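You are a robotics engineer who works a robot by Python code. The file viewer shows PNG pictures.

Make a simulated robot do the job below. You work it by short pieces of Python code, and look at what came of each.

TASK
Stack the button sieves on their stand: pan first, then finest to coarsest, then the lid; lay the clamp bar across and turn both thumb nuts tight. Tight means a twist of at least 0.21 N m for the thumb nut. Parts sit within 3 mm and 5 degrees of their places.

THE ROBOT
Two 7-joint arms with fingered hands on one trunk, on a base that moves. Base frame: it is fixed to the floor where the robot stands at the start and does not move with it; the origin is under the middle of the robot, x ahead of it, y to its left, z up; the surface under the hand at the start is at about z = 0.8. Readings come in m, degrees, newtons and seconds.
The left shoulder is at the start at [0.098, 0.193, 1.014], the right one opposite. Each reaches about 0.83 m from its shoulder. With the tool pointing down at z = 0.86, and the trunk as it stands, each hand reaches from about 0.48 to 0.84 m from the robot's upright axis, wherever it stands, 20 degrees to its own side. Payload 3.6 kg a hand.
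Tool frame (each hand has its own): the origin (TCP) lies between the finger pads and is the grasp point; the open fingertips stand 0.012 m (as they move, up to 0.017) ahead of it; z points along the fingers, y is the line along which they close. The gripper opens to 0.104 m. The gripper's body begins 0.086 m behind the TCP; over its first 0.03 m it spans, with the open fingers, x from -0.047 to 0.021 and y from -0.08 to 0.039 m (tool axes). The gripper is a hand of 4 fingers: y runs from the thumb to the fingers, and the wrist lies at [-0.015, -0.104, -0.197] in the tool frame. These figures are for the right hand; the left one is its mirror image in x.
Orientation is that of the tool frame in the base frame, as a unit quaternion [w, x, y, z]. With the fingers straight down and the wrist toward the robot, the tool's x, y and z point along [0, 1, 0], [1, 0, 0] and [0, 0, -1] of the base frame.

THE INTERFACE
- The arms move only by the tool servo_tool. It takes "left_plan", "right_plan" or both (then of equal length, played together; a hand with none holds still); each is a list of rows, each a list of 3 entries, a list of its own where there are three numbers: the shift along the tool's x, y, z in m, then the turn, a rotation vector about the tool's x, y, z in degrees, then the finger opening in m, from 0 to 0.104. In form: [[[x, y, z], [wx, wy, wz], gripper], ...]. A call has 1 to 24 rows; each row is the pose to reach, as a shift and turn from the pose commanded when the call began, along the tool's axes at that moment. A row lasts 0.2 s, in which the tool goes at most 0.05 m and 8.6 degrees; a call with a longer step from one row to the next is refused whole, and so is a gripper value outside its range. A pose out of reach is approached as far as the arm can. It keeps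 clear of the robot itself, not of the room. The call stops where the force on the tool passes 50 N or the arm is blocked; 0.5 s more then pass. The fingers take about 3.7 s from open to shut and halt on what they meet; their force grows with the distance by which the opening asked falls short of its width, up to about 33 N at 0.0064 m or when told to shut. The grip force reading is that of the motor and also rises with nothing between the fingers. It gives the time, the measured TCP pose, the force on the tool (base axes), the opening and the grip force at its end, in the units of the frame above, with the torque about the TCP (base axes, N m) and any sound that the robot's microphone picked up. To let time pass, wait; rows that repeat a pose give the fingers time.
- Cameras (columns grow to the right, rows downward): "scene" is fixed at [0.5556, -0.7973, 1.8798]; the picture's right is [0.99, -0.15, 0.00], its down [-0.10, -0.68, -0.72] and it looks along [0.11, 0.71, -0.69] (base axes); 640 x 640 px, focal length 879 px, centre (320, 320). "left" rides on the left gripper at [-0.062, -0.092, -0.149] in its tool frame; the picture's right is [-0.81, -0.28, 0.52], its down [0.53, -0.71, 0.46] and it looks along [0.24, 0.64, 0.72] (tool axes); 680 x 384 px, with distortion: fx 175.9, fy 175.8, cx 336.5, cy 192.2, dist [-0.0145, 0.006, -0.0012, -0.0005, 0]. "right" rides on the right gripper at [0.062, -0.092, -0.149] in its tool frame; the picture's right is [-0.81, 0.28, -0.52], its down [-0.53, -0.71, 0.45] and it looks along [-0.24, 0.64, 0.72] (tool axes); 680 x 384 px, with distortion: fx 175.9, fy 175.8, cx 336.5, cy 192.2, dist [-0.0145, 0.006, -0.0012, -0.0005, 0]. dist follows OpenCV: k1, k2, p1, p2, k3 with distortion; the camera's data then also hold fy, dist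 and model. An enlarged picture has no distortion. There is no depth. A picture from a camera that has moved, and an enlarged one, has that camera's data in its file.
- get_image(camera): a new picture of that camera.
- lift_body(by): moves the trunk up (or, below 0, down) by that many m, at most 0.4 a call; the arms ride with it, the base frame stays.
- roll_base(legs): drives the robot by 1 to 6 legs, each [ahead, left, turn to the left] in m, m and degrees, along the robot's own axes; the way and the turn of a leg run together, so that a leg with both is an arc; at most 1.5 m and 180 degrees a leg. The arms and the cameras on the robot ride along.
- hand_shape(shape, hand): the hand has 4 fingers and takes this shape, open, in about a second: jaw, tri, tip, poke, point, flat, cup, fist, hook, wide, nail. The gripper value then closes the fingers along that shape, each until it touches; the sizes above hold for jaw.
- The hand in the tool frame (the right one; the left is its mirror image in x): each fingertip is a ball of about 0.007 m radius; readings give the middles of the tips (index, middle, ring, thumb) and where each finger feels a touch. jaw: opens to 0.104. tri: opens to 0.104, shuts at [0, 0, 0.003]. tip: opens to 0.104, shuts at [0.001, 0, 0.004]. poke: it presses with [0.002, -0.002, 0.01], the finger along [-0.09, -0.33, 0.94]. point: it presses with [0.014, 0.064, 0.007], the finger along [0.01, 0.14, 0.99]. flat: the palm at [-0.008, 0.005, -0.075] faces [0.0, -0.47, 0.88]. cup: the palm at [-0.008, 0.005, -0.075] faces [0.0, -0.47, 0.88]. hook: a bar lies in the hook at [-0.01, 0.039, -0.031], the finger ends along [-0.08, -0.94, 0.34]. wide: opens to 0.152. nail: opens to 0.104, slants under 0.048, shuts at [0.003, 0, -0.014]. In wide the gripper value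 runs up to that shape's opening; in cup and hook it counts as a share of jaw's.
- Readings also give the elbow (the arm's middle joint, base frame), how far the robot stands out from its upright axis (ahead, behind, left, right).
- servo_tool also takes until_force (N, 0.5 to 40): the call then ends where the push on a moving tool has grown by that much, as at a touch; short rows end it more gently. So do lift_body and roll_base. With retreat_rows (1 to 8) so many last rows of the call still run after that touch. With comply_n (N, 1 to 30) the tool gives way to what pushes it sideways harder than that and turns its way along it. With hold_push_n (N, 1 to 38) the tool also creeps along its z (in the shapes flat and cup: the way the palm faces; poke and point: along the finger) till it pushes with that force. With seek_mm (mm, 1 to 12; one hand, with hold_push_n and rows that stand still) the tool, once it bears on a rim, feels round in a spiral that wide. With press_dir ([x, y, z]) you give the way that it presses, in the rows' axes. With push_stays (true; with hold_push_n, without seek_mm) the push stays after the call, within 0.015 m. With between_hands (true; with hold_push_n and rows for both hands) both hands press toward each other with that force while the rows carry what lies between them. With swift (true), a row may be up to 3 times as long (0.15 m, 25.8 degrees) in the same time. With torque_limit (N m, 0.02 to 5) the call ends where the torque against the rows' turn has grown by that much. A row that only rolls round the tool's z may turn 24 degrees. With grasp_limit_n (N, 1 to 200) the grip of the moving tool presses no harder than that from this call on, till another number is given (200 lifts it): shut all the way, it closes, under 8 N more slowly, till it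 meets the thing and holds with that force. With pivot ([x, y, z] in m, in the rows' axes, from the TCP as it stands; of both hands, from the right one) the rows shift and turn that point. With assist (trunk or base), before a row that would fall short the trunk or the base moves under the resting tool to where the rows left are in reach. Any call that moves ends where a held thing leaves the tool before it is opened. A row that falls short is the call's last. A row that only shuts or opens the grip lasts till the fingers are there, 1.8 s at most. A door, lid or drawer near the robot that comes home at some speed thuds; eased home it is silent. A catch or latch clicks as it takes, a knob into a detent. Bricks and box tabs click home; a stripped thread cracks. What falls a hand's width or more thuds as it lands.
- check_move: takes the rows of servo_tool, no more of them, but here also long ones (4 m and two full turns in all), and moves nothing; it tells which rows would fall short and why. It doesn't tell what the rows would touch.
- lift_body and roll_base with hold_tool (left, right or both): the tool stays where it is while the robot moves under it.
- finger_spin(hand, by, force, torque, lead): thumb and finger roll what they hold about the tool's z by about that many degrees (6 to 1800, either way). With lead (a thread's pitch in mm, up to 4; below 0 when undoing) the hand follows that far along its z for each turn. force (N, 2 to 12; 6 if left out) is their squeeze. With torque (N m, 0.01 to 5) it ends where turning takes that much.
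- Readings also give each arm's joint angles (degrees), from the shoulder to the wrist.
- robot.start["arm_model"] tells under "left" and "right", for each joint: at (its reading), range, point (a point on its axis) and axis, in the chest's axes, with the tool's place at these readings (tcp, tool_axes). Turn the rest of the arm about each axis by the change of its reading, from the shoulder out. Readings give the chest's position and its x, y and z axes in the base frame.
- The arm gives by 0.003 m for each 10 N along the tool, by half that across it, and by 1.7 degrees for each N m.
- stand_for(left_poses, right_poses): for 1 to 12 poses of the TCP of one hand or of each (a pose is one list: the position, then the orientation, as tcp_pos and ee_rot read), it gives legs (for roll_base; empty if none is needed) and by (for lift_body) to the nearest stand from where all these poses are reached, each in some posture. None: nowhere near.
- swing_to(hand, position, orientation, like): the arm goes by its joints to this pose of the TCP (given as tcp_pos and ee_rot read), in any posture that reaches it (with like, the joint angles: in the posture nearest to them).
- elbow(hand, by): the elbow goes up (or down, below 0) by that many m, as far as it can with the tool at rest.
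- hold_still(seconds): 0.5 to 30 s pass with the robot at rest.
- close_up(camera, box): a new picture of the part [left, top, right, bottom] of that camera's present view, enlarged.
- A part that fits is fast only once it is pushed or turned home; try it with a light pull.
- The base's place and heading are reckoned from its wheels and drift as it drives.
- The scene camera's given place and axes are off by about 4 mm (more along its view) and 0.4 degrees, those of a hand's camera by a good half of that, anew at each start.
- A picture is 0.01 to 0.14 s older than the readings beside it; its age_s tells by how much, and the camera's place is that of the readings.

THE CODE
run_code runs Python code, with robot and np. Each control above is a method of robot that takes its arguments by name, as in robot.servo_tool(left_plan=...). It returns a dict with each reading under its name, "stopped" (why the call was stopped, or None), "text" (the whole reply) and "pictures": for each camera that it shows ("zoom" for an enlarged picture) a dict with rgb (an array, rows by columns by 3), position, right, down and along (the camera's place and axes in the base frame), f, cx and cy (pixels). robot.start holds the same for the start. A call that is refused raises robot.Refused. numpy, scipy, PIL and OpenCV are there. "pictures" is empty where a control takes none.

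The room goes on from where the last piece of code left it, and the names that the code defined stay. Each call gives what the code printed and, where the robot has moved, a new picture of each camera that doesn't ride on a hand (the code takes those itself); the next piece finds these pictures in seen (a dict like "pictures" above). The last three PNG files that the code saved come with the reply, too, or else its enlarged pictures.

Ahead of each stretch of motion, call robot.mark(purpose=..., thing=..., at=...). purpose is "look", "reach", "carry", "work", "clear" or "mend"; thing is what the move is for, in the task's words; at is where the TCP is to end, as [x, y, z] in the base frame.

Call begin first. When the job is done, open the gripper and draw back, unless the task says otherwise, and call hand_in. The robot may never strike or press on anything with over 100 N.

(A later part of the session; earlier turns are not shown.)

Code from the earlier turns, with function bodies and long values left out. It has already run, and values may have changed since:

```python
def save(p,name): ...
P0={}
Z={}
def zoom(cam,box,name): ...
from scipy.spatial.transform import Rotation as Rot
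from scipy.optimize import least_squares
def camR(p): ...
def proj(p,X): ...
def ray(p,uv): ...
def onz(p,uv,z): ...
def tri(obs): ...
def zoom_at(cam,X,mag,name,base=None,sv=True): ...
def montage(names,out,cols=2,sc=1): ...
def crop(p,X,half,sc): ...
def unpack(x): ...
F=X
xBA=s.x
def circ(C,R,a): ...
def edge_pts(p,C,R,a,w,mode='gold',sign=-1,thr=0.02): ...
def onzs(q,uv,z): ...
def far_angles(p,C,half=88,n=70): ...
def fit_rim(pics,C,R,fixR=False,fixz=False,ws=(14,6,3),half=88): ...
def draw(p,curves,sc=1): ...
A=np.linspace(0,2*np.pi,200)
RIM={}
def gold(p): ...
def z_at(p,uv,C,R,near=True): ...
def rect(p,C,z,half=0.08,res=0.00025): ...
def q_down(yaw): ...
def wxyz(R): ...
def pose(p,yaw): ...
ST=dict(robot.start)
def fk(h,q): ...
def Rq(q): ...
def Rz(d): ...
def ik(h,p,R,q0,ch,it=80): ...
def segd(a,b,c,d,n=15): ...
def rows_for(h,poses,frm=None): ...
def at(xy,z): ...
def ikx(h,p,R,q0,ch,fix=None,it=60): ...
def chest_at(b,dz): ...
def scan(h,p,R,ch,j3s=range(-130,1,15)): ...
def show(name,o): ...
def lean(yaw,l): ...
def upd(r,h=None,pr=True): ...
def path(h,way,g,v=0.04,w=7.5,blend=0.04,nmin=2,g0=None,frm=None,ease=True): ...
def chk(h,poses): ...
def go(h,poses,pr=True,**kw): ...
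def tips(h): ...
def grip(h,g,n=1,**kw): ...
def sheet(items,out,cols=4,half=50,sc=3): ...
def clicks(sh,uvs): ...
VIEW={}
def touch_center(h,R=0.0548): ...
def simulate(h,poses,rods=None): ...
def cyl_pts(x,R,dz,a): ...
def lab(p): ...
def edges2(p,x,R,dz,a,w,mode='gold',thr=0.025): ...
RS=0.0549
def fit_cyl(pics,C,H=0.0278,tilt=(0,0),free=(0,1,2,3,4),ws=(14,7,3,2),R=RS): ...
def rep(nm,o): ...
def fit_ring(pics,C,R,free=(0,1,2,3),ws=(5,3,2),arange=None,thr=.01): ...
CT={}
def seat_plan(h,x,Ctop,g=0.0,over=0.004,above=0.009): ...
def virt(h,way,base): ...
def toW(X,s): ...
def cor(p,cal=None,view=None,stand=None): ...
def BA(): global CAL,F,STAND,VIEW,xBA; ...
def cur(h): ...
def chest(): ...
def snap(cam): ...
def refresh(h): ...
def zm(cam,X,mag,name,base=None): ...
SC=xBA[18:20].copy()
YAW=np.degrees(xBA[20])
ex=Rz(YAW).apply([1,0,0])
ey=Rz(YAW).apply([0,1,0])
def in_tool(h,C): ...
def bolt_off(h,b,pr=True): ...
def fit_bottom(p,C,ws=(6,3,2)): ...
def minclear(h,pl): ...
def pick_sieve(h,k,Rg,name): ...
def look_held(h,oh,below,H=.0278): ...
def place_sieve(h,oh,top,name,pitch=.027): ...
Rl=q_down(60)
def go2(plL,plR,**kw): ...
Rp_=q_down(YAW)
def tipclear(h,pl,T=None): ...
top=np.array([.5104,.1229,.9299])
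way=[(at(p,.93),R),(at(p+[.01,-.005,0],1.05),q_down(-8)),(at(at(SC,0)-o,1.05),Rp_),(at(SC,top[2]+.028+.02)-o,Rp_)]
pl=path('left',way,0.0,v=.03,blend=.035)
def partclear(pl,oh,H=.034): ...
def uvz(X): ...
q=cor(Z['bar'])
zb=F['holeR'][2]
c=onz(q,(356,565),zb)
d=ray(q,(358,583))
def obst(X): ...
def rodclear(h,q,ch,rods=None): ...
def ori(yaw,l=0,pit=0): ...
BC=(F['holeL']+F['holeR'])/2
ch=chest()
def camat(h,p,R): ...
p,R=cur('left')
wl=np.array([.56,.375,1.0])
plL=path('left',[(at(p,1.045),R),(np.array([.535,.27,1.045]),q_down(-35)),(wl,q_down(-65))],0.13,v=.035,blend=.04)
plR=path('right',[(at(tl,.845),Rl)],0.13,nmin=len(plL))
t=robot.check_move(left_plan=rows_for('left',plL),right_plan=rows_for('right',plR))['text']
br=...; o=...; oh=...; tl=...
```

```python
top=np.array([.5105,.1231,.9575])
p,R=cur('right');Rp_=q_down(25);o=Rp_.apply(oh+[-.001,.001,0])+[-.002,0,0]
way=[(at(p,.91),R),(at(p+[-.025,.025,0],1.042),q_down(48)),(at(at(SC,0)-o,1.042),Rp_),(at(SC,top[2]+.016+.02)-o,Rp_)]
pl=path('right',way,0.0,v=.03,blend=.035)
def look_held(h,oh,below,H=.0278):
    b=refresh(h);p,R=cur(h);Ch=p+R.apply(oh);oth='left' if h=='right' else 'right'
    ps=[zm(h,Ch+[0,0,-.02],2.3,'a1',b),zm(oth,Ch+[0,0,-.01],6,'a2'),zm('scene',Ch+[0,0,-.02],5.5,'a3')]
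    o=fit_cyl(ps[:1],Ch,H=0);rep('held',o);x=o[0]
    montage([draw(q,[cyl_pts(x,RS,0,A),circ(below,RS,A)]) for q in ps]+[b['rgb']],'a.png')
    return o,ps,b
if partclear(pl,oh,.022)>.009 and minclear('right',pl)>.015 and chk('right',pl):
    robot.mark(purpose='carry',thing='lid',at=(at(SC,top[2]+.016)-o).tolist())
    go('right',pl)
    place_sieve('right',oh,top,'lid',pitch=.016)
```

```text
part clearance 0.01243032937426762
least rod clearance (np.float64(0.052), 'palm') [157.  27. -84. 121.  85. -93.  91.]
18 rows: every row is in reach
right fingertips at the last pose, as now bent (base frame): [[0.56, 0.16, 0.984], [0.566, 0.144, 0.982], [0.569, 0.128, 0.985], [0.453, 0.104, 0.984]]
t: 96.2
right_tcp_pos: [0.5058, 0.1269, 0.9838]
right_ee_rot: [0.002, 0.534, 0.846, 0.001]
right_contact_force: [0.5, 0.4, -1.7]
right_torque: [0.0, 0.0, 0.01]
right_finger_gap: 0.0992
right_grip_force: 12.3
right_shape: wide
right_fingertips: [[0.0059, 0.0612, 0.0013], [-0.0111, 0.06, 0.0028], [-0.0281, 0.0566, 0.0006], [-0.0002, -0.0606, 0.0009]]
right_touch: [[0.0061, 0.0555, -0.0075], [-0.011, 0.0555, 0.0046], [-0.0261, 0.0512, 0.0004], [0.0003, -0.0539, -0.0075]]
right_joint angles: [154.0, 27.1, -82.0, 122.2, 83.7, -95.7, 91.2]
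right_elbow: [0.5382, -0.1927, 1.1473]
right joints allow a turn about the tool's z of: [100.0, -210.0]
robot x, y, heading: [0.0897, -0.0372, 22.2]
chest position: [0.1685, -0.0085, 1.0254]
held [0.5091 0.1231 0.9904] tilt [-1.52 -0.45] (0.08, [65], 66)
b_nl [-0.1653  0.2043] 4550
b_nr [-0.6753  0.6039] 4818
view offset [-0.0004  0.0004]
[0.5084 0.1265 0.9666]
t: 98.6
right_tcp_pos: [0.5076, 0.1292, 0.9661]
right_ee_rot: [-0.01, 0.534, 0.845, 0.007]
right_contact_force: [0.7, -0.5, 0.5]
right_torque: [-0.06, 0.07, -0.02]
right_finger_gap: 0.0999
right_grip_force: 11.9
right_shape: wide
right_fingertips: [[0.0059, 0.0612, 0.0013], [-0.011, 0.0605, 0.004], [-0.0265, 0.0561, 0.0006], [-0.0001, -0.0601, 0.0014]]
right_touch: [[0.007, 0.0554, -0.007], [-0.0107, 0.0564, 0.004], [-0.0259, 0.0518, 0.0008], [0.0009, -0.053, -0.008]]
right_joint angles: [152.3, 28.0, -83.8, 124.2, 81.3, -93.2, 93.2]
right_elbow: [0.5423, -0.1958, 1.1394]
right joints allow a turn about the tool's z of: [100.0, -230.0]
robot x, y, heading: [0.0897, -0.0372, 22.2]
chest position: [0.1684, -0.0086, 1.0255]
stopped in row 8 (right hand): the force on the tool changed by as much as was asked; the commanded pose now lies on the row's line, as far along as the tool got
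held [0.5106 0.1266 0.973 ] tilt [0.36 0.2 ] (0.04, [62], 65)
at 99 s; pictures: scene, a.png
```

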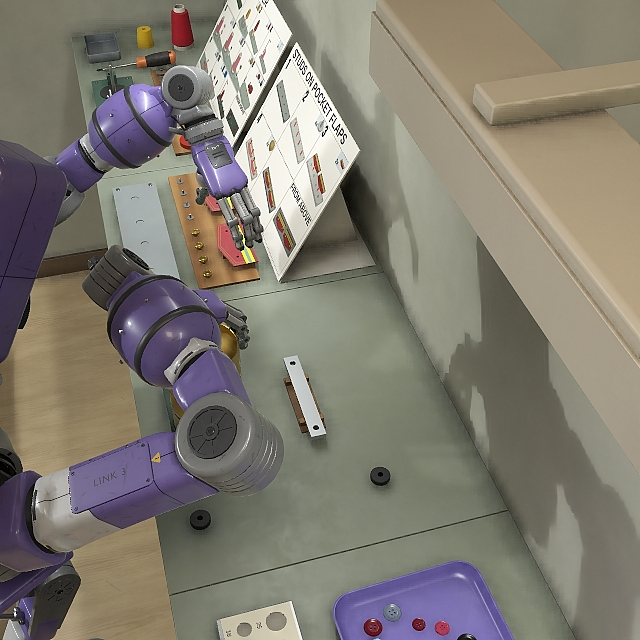

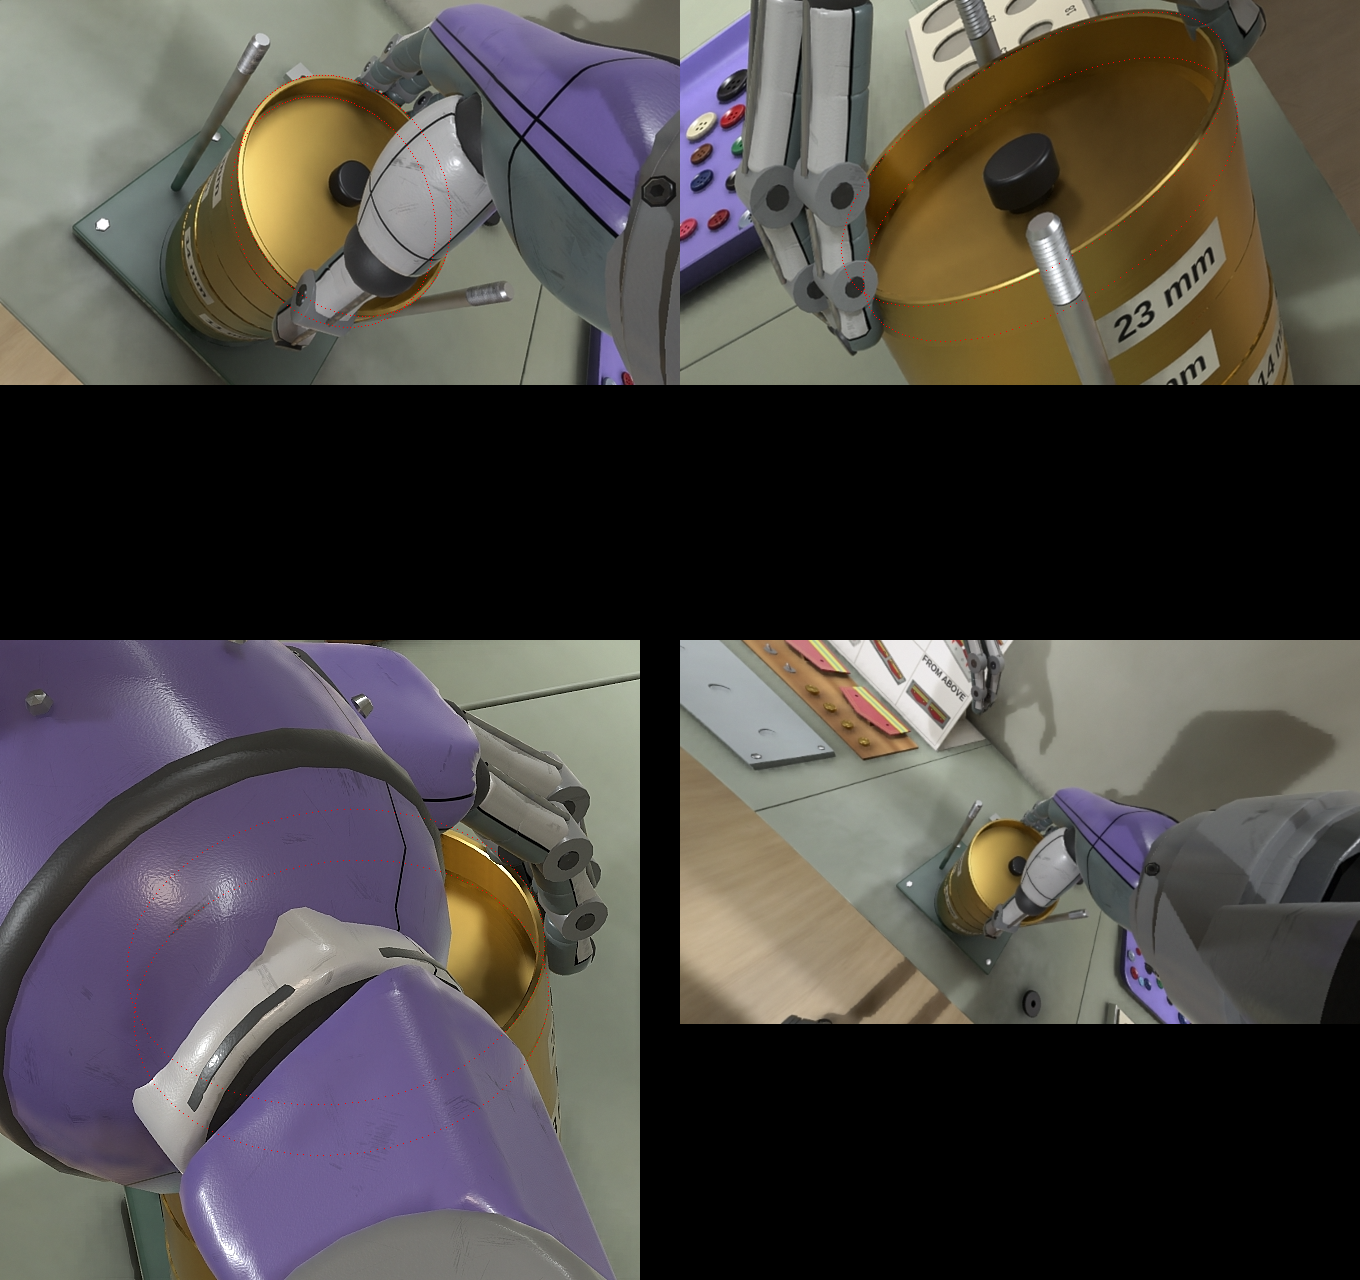

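```python
b=refresh('right');d=bolt_off('right',b);print(d)
bl=snap('left');dl=bolt_off('left',bl);print(dl)
l=zm('left',at(SC,.97),4.5,'a2',bl);rep('left',fit_cyl([l],[.5105,.125,.973],H=0,free=(0,1,2),ws=(6,3,2)))
sh=sheet([(zm(c,F[k],6,'tmp',bb),k,F[k]) for c,bb in(('right',b),('left',bl)) for k in('rodL','rodR')]+[(zm(c,at(SC,.9725),6,'tmp',bb),'knobtop',at(SC,.9725)) for c,bb in(('right',b),('left',bl))],'a.png',cols=3,half=66)
```

```text
b_nl [-0.8195  1.7906] 4556
b_nr [-0.9503  1.9123] 4922
[-0.0009  0.0019]
b_fl [0.0943 0.9917] 4965
b_nl [-0.0474  1.0376] 4944
[0.    0.001]
left [0.5111 0.1283 0.9747] tilt [0. 0.] (0.24, [75], 67)
at 99 s; pictures: a.png
```

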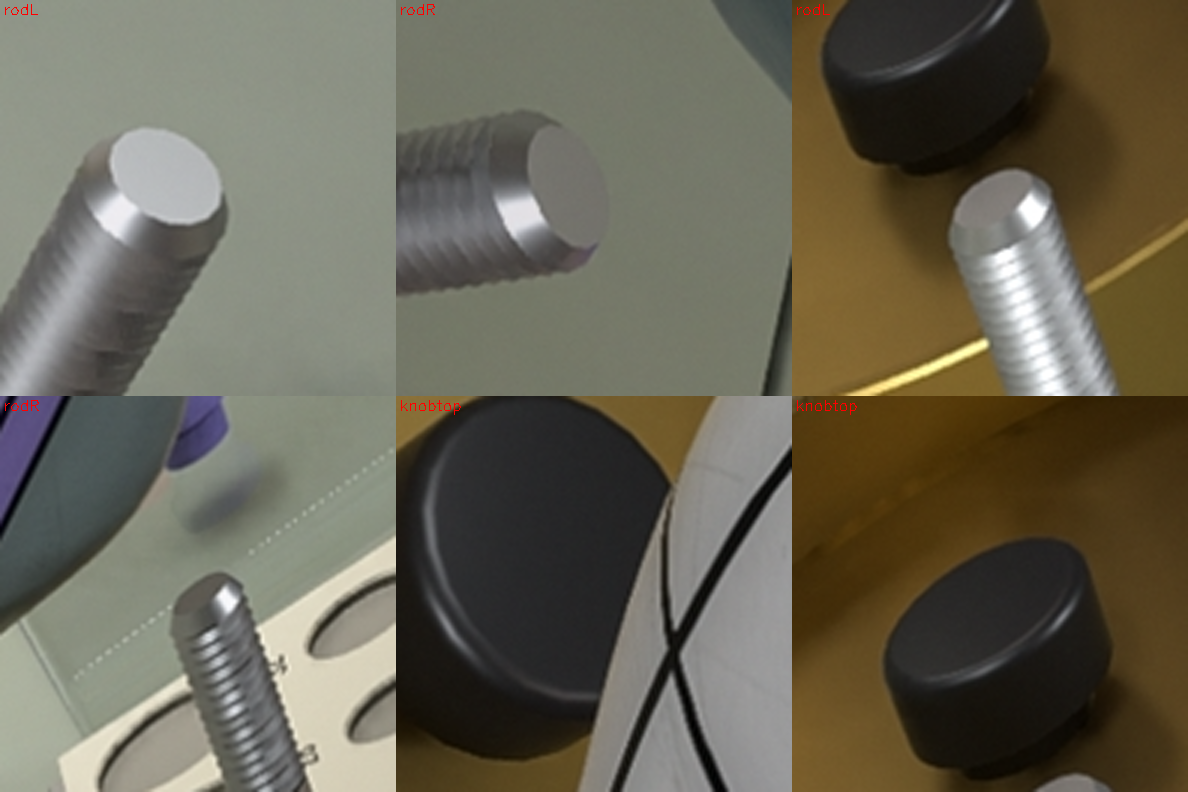

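```python
cl=clicks(sh,[(166,176),(568,188),(997,199),(206,594)])
dd=[(onz(cor(p_),uv,F[k][2])-F[k])[:2] for p_,k,uv in cl];print(np.array(dd)*1000)
err=np.array([.5106,.1266])-np.mean(dd[:2],0)-SC;print('lid off',err*1000)
p,R=cur('right')
Rb=ori(YAW,0,9);tb=at(BC+.011*ey,.8213);print(tb)
way=[(at(p,1.03),R),(at(tb+.002*ex-.02*ex,1.04),Rb),(at(tb,.98),Rb),(at(tb,.90),Rb)]
pl=path('right',way,0.13,v=.035,blend=.04)
pl=[(a_,b_,.13 if i<2 else .05) for i,(a_,b_,_) in enumerate(pl)]
simulate('right',pl+path('right',[(tb,Rb)],.05,v=.02,frm=way[-1]));print(tipclear('right',pl))
if chk('right',pl) and np.linalg.norm(err)<.003:
    robot.mark(purpose='carry',thing='lid',at=(p-at(err,0)*.8).tolist())
    go('right',[(p-at(err,0)*.8,R,0.0)],pr=False);print(ST['right_contact_force'])
    robot.mark(purpose='clear',thing='lid',at=way[0][0].tolist())
    upd(robot.servo_tool(right_plan=[[[0,0,0],[0,0,0],.13]]),pr=False);refresh('right')
    robot.mark(purpose='reach',thing='clamp bar',at=tb.tolist())
    go('right',[(a_,b_,.13 if i<2 else .104) for i,(a_,b_,_) in enumerate(pl)],pr=False)
    upd(robot.hand_shape(shape='jaw',hand='right'),'right')
    b=refresh('right');s=zm('scene',at(SC,.95)+.06*ex,3,'a3');l=zm('left',at(SC,.97)+.06*ex,2.3,'a2');montage([b['rgb'],l['rgb'],s['rgb']],'a.png')
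```

```text
[[-0.8527  1.7314]
 [-1.1571  1.6278]
 [-0.4317  0.5868]
 [-0.8288  0.9598]]
lid off [1.7469 1.3719]
[0.6617 0.1548 0.8213]
[0.508 0.129 0.981] e0.000 [154.  28. -83. 123.  83. -94.  92.] clear 47 palm tcp-rod 66 elbow [ 0.54 -0.2   1.15]
[0.509 0.129 1.008] e0.000 [156.  27. -80. 119.  86. -95.  89.] clear 74 palm tcp-rod 66 elbow [ 0.53 -0.2   1.16]
[0.522 0.131 1.029] e0.000 [157.  27. -80. 113.  88. -97.  86.] clear 95 palm tcp-rod 67 elbow [ 0.53 -0.19  1.16]
[0.554 0.137 1.033] e0.000 [157.  25. -82. 105.  88. -98.  83.] clear 99 palm tcp-rod 79 elbow [ 0.53 -0.19  1.16]
[0.588 0.143 1.036] e0.000 [156.  23. -84.  96.  87. -98.  79.] clear 110 palm tcp-rod 101 elbow [ 0.53 -0.17  1.16]
[0.621 0.149 1.038] e0.000 [155.  20. -85.  86.  87. -99.  75.] clear 127 palm tcp-rod 129 elbow [ 0.53 -0.16  1.16]
[0.646 0.153 1.027] e0.000 [154.  18. -87.  80.  86. -98.  73.] clear 134 palm tcp-rod 151 elbow [ 0.53 -0.15  1.15]
[0.657 0.154 0.996] e0.000 [151.  19. -89.  81.  83. -96.  74.] clear 117 palm tcp-rod 161 elbow [ 0.54 -0.15  1.14]
[0.661 0.155 0.963] e0.000 [148.  20. -90.  84.  81. -93.  76.] clear 94 palm tcp-rod 165 elbow [ 0.55 -0.15  1.12]
[0.662 0.155 0.929] e0.000 [145.  21. -92.  87.  79. -90.  79.] clear 69 palm tcp-rod 166 elbow [ 0.55 -0.15  1.1 ]
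[0.662 0.155 0.909] e0.000 [143.  22. -93.  89.  77. -89.  81.] clear 57 palm tcp-rod 166 elbow [ 0.56 -0.16  1.1 ]
[0.662 0.155 0.9  ] e0.000 [143.  22. -93.  89.  77. -88.  81.] clear 53 palm tcp-rod 166 elbow [ 0.56 -0.16  1.09]
[0.662 0.155 0.891] e0.000 [142.  22. -94.  90.  76. -88.  82.] clear 49 palm tcp-rod 166 elbow [ 0.56 -0.16  1.09]
[0.662 0.155 0.876] e0.000 [140.  22. -95.  90.  74. -86.  83.] clear 43 flange tcp-rod 166 elbow [ 0.56 -0.16  1.08]
[0.662 0.155 0.857] e0.000 [139.  22. -96.  91.  73. -85.  84.] clear 33 flange tcp-rod 166 elbow [ 0.56 -0.16  1.07]
[0.662 0.155 0.838] e0.000 [137.  22. -97.  92.  71. -84.  85.] clear 24 flange tcp-rod 166 elbow [ 0.56 -0.16  1.06]
[0.662 0.155 0.826] e0.000 [136.  22. -98.  92.  70. -83.  86.] clear 16 wrist tcp-rod 166 elbow [ 0.57 -0.16  1.06]
[0.662 0.155 0.821] e0.000 [136.  22. -98.  92.  70. -82.  86.] clear 11 wrist tcp-rod 166 elbow [ 0.57 -0.16  1.05]
0.056258340484584946
12 rows: every row is in reach
right fingertips at the last pose, as now bent (base frame): [[0.719, 0.169, 0.89], [0.721, 0.152, 0.887], [0.718, 0.136, 0.89], [0.601, 0.147, 0.908]]
[1.0, 0.1, 0.7]
t: 104.5
right_tcp_pos: [0.6602, 0.157, 0.9014]
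right_ee_rot: [-0.053, 0.656, 0.75, -0.059]
right_contact_force: [-0.5, -0.7, 0.3]
right_torque: [-0.01, 0.04, -0.02]
right_finger_gap: 0.1018
right_grip_force: 0.1
right_shape: jaw
right_fingertips: [[0.0061, 0.0584, 0.0031], [-0.0105, 0.0587, 0.0044], [-0.0269, 0.0592, -0.0003], [-0.0004, -0.0593, 0.0021]]
right_joint angles: [142.0, 21.9, -92.7, 89.2, 76.1, -88.8, 81.4]
right_elbow: [0.5591, -0.1552, 1.0878]
robot x, y, heading: [0.0897, -0.0372, 22.2]
chest position: [0.1683, -0.0086, 1.0259]
at 104 s; pictures: scene, a.png
```

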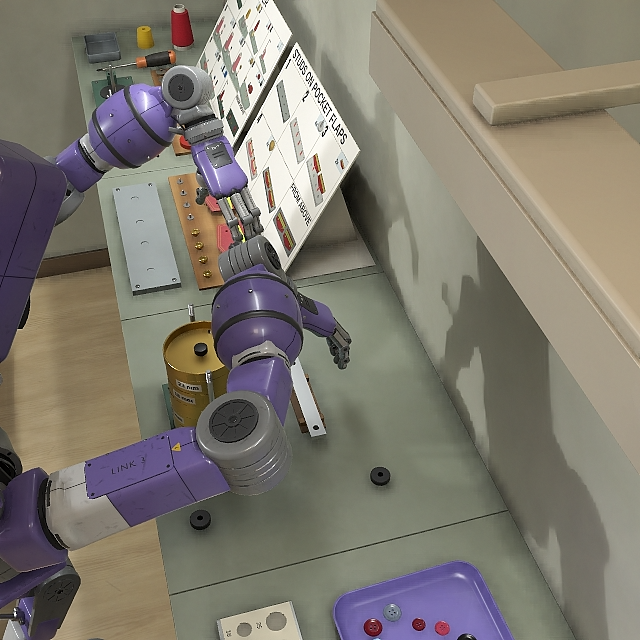

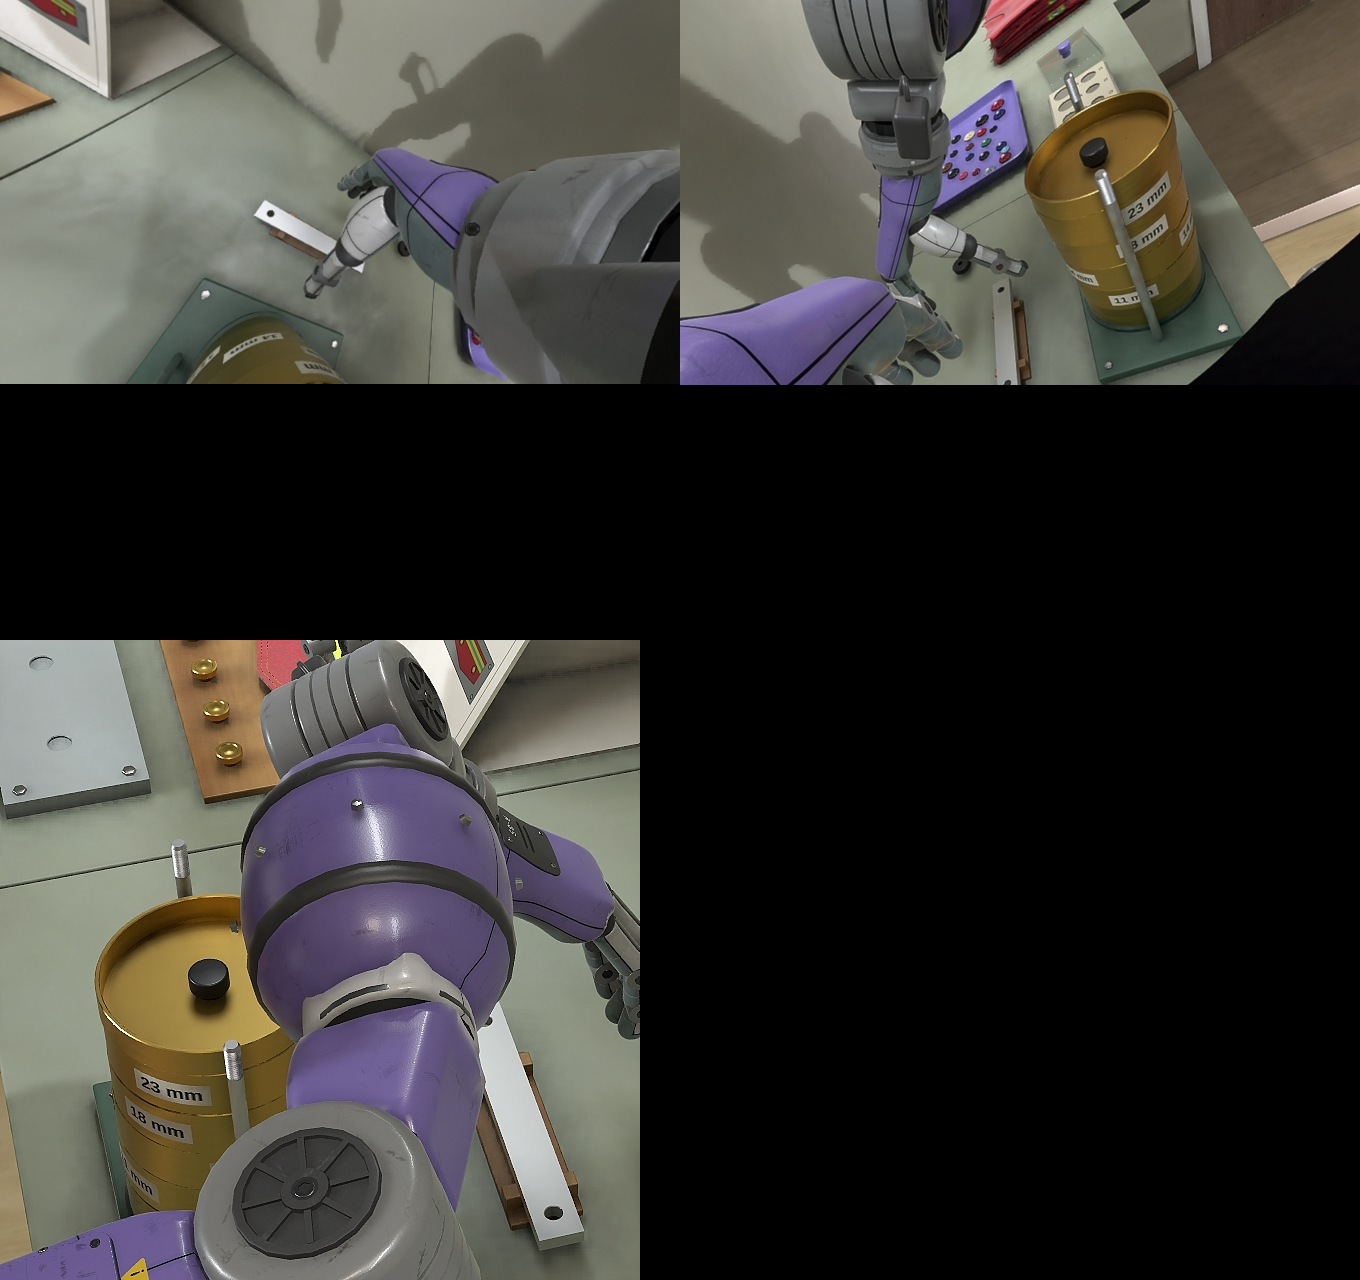

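```python
def ring3(c,ax,r,n=90):
    ax=ax/np.linalg.norm(ax);u=np.cross(ax,[.3,.5,.8]);u/=np.linalg.norm(u);v=np.cross(ax,u);a=np.linspace(0,2*np.pi,n)[:,None];return c+r*(np.cos(a)*u+np.sin(a)*v)
def arm_curves(h,q,pose_=None):
    cp,cR=chest();t,R,P,Ax=fk(h,q);P=cp+P@cR.T;Ax=Ax@cR.T;t=cp+cR@t
    if pose_ is not None: P=P+(pose_-t)
    f=P[4]-P[5];f/=np.linalg.norm(f);a7=(cR@R)@[0,.602,.799]
    return {'motor':[ring3(P[5]+s*.036*Ax[5],Ax[5],.034) for s in(-1,1)],'flange':[ring3(P[6]+s*a7,a7,.033) for s in(0,.02)],'bulb':[ring3(P[5]+s*f,f,r_) for s,r_ in((.05,.045),(.072,.06),(.105,.065),(.14,.06))]}
qn=np.array(ST['right_joint angles']);p,R=cur('right');cv=arm_curves('right',qn,p)
l=zm('left',p+R.apply([-.015,-.08,-.15]),2.6,'a2');s=zm('scene',p+R.apply([-.015,-.1,-.19])+[0,-.04,0],4,'a3')
allc=sum(cv.values(),[])+[circ(at(SC,.9735),RS,A)]
montage([draw(l,allc,1.6),draw(s,allc)],'a.png')
q2=qn
for p_,R_,_ in path('right',[(tb,Rb)],.05,v=.02): q2,e=ik('right',p_,R_,q2,chest())
print({k:round(obst(np.concatenate(v)),4) for k,v in arm_curves('right',q2).items()})
b=refresh('right');print(bolt_off('right',b))
sh=sheet([(zm('right',F['holeL'],6,'tmp',b),'holeL',F['holeL']),(zm('scene',F['holeR'],6,'tmp'),'holeR',F['holeR']),(zm('scene',at(SC,.9727),6,'tmp'),'knob',at(SC,.9727))],'b.png')
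```

```text
{'motor': np.float64(0.016), 'flange': np.float64(0.0241), 'bulb': np.float64(0.0216)}
b_fl [-0.213   0.9574] 4699
b_fr [-0.5897  0.9587] 4824
[-0.0004  0.001 ]
at 104 s; pictures: b.png
```

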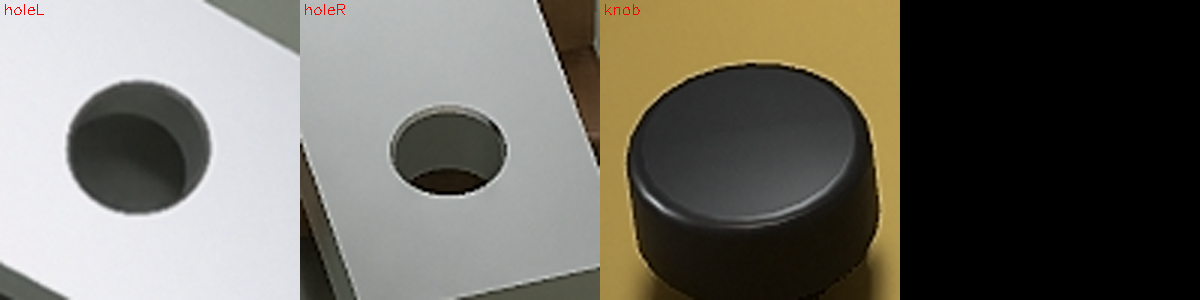

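View /workdir/runs/start0/a.png

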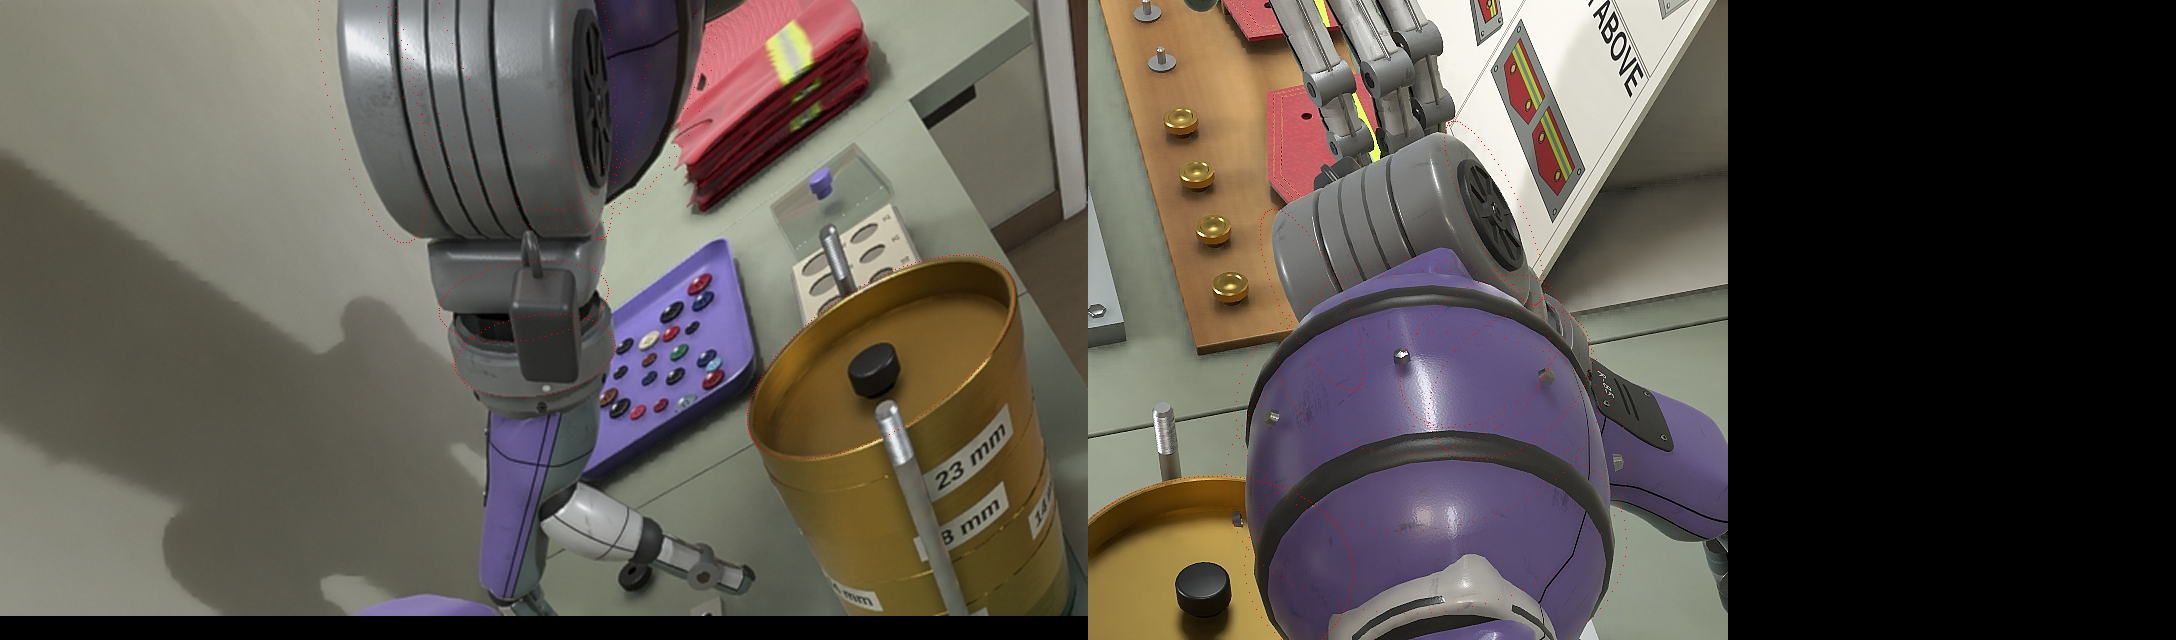

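```python
refresh('right');tb2=tb+[-.0004,.001,0]
robot.mark(purpose='reach',thing='clamp bar',at=tb2.tolist())
go('right',path('right',[(tb2,Rb)],.044,v=.01))
if ST['stopped'] is None and np.linalg.norm(ST['right_contact_force'])<2.5:
    refresh('right');print(uvz(cur('right')[0]),[uvz(t) for t in tips('right')])
    grip('right',0.0,grasp_limit_n=12)
b=refresh('right');r1=zm('right',BC,2.5,'a1',b);l=zm('left',BC+[0,0,.02],6,'a2');l2=zm('left',at(SC,.95)+.08*ex,2.6,'a4');s=zm('scene',BC,5,'a3')
hc=[circ(F[k],.005,A[::4]) for k in('holeL','holeR')]
montage([draw(r1,hc),draw(l,hc),draw(s,hc),l2['rgb']],'a.png')
```

```text
t: 106.9
right_tcp_pos: [0.6604, 0.1575, 0.8224]
right_ee_rot: [-0.052, 0.653, 0.753, -0.058]
right_contact_force: [-0.3, -0.4, -0.8]
right_torque: [-0.01, -0.02, -0.01]
right_finger_gap: 0.0436
right_grip_force: 0.0
right_shape: jaw
right_fingertips: [[0.0059, 0.029, 0.0036], [-0.0113, 0.0295, 0.0035], [-0.0262, 0.03, 0.0002], [-0.0001, -0.0305, 0.0037]]
right_joint angles: [135.7, 22.4, -98.0, 91.7, 69.7, -81.9, 85.6]
right_elbow: [0.5636, -0.1581, 1.0562]
right joints allow a turn about the tool's z of: [80.0, -130.0]
robot x, y, heading: [0.0897, -0.0372, 22.2]
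chest position: [0.167, -0.0096, 1.0264]
[0.1558 0.0125 0.8232] [array([0.1838, 0.0186, 0.8152]), array([0.1845, 0.0014, 0.8152]), array([ 0.1856, -0.0135,  0.8183]), array([0.1251, 0.0122, 0.8243])]
t: 108.6
right_tcp_pos: [0.6605, 0.1577, 0.8223]
right_ee_rot: [-0.052, 0.653, 0.754, -0.058]
right_contact_force: [-0.5, -0.3, 0.8]
right_mean force: [0.22, 0.11, 0.3]
right_torque: [0.0, 0.01, 0.04]
right_finger_gap: 0.0182
right_grip_force: 11.9
right_shape: jaw
right_fingertips: [[0.0052, 0.0156, 0.0046], [-0.0104, 0.0156, 0.0047], [-0.0279, 0.0132, 0.0009], [0.001, -0.0191, 0.0027]]
right_touch: [[0.0066, 0.01, 0.0048], [-0.0098, 0.0094, 0.0035], [-0.0272, 0.0074, 0.0001], [0.0006, -0.0141, 0.0024]]
right_joint angles: [135.7, 22.4, -98.0, 91.8, 69.6, -81.9, 85.7]
right_elbow: [0.5636, -0.1581, 1.0562]
right joints allow a turn about the tool's z of: [80.0, -130.0]
robot x, y, heading: [0.0897, -0.0372, 22.2]
chest position: [0.1674, -0.0094, 1.0261]
at 109 s; pictures: scene, a.png
```

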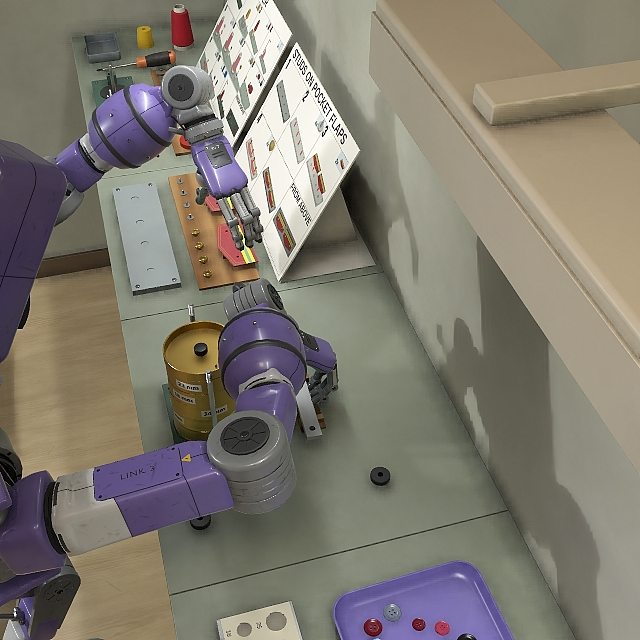

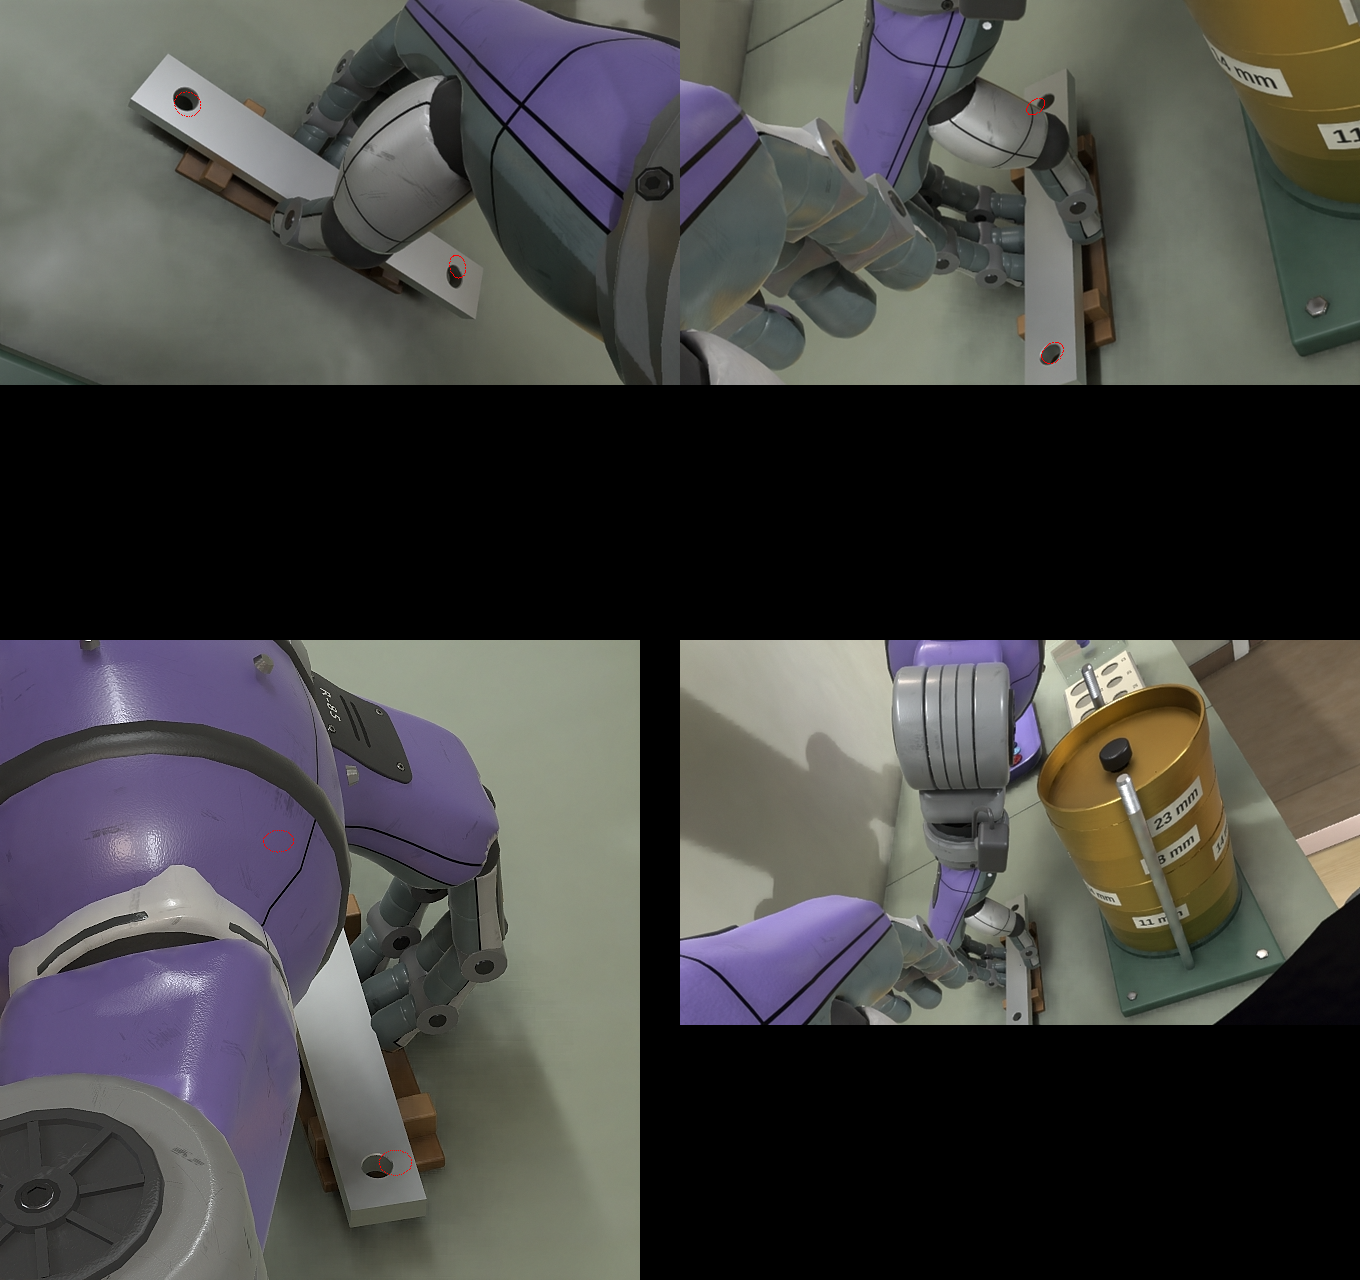

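```python
HR=float(xBA[24])
BM={'holeL':[0,HR,0],'holeR':[0,-HR,0],'nearL':[-.012,.088,0],'farL':[.012,.088,0],'nearR':[-.012,-.088,0],'farR':[.012,-.088,0]}
def fit_bar(obs,C0,R0):
    def f(x): 
        R_=Rot.from_rotvec(x[3:])*R0
        return np.r_[np.concatenate([proj(cor(p_),x[:3]+R_.apply(BM[k]))[0]-uv for p_,k,uv in obs]),x[3:]/.3]
    s=least_squares(f,np.r_[C0,0,0,0],x_scale=[.001]*3+[.02]*3);R_=Rot.from_rotvec(s.x[3:])*R0
    print('bar',s.x[:3],'uvz',uvz(s.x[:3]),'rot vs stand (u,v,z)',(Rz(YAW).inv()*R_).as_rotvec(degrees=True).round(2),'res',s.fun.round(1));return s.x[:3],R_
Cb,Rbar=fit_bar([(r1,'holeL',(186,99)),(r1,'holeR',(454.5,276)),(r1,'nearL',(129,101)),(r1,'farL',(168,54)),(r1,'farR',(483,268)),(s,'holeR',(377,526)),(s,'nearR',(349,571)),(s,'farR',(426,559)),(l,'holeL',(371,354))],BC,Rz(YAW))
p,R=cur('right');bt=(R.inv().apply(Cb-p),R.inv()*Rbar);print(bt[0])
def tool_for_bar(C,Rb_): Rt=Rb_*bt[1].inv(); return np.array(C)-Rt.apply(bt[0]),Rt
ph,Rh=tool_for_bar(at(SC,1.021),Rz(YAW))
way=[(at(p,.86),R),(at(p,1.03),R),(at(ph,1.035),Rh),(ph,Rh)]
pl=[(p+[0,0,.004],R,0.),(p+[0,0,.012],R,0.)]+path('right',way,0.0,v=.028,blend=.035,frm=(p+[0,0,.012],R))
bc=min(obst(np.array([p_+R_.apply(bt[0]+bt[1].apply([u_,v_,-.008])) for u_ in(-.012,.012) for v_ in np.linspace(-.088,.088,23)]+[p_+R_.apply(t)-[0,0,.007] for t in ST['right_fingertips']])) for p_,R_,_ in pl);print('bar clearance',bc)
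if bc>.012 and minclear('right',pl)>.01 and chk('right',pl):
    robot.mark(purpose='carry',thing='clamp bar',at=(ph-[0,0,.04]).tolist())
    go('right',pl)
    b=refresh('right');p,R=cur('right');Cb=p+R.apply(bt[0]);Rbar=R*bt[1];bl=snap('left')
    hc=[Cb+Rbar.apply(circ(BM[k],.005,A[::4])) for k in('holeL','holeR')]
    montage([draw(zm('right',Cb,2.3,'a1',b),hc),draw(zm('left',Cb,4,'a2',bl),hc),draw(zm('scene',Cb+.06*ex,3.2,'a3'),hc)],'a.png')
```

```text
bar [0.6603 0.1448 0.8236] uvz [0.1519 0.0012 0.8236] rot vs stand (u,v,z) [ 0.66  0.63 -2.43] res [ 0.5  1.8 -1.8  1.5  1.3 -0.5 -0.1  0.3 -1.2  1.2 -0.4 -1.5  1.5  0.3  0.4 -1.2 -0.5  0.   0.   0.  -0.1]
[-0.0114 -0.0042  0.0003]
bar clearance 0.01915155771044432
least rod clearance (np.float64(0.0179), 'wrist') [ 158.   20.  -82.  106.   94. -104.   96.]
17 rows: every row is in reach
right fingertips at the last pose, as now bent (base frame): [[0.522, 0.145, 1.014], [0.525, 0.128, 1.014], [0.528, 0.112, 1.017], [0.49, 0.134, 1.019]]
t: 112.5
right_tcp_pos: [0.5103, 0.1362, 1.0183]
right_ee_rot: [-0.042, 0.638, 0.766, -0.059]
right_contact_force: [0.1, 0.5, -0.1]
right_torque: [0.03, 0.01, 0.01]
right_finger_gap: 0.0186
right_grip_force: 12.4
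right_shape: jaw
right_fingertips: [[0.0052, 0.0156, 0.0046], [-0.0104, 0.0156, 0.0047], [-0.0271, 0.0135, 0.0001], [-0.0006, -0.0197, 0.0032]]
right_touch: [[0.0065, 0.0104, 0.0047], [-0.0105, 0.0102, 0.0037], [-0.0271, 0.0077, 0.001], [-0.0006, -0.0136, 0.0012]]
right_joint angles: [157.6, 20.2, -81.7, 106.2, 94.3, -104.1, 96.4]
right_elbow: [0.5253, -0.1589, 1.1684]
right joints allow a turn about the tool's z of: [50.0, -170.0]
robot x, y, heading: [0.0897, -0.0372, 22.2]
chest position: [0.1682, -0.0079, 1.0259]
at 112 s; pictures: scene, a.png
```

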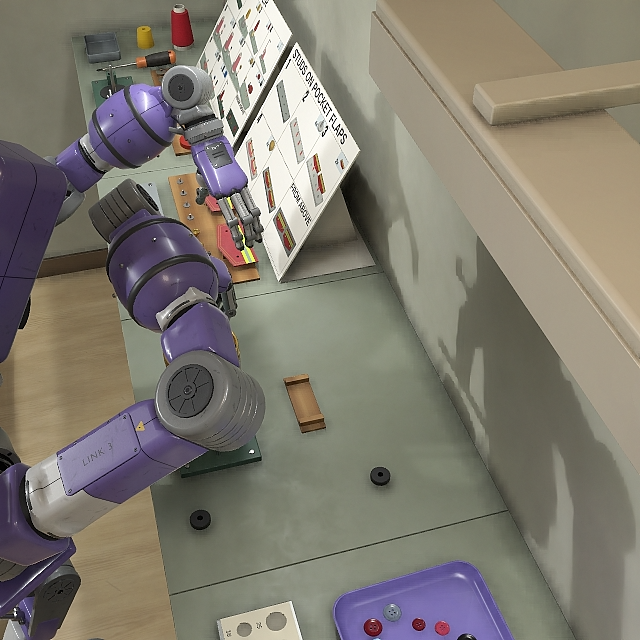

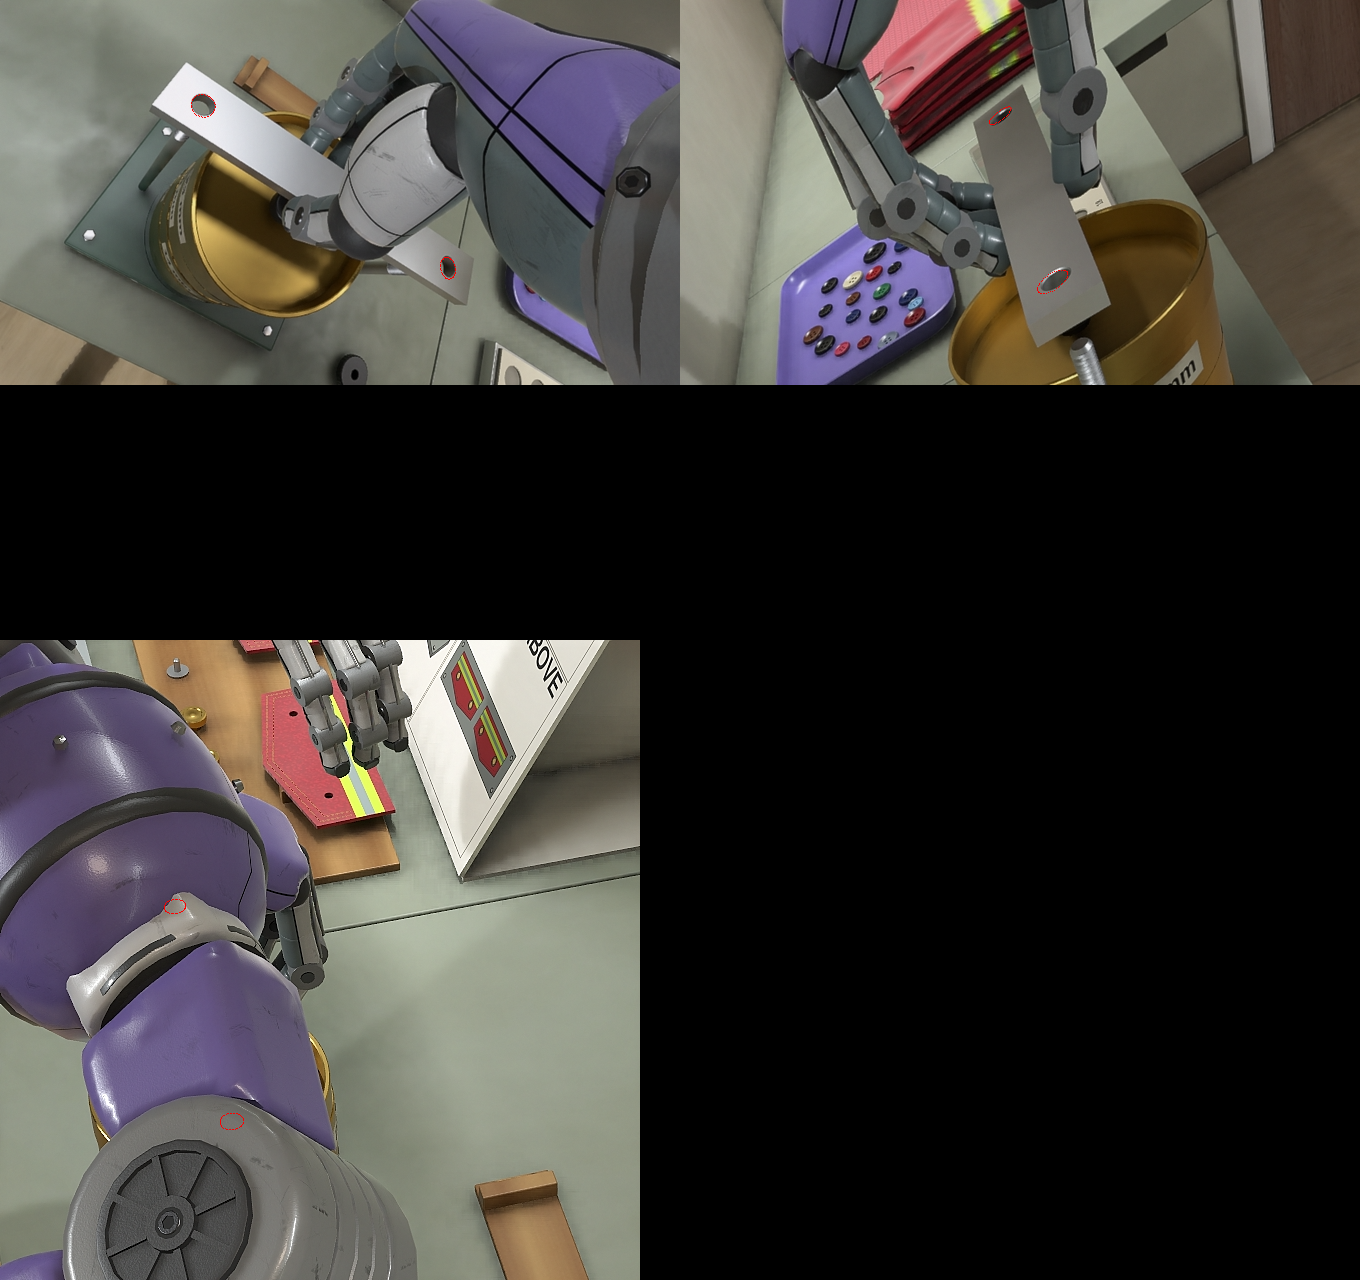

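```python
BM.update({'nearLb':[-.012,.088,-.008],'farLb':[.012,.088,-.008]})
items=[]
for cam,bb,ks in(('right',b,('holeL','holeR','nearL','farL','farR','rodL','b_nl','b_nr')),('left',bl,('holeL','holeR','nearR','farR','nearLb','farLb','rodL','b_nl'))):
    for k in ks:
        X_=Cb+Rbar.apply(BM[k]) if k in BM else F[k]
        p_=zm(cam,X_,6,'tmp',bb);p_['view']='N'+cam;items.append((p_,k,X_))
VIEW.pop('Nright',None);VIEW.pop('Nleft',None)
sh=sheet(items,'a.png')
```

```text
at 112 s; pictures: a.png
```

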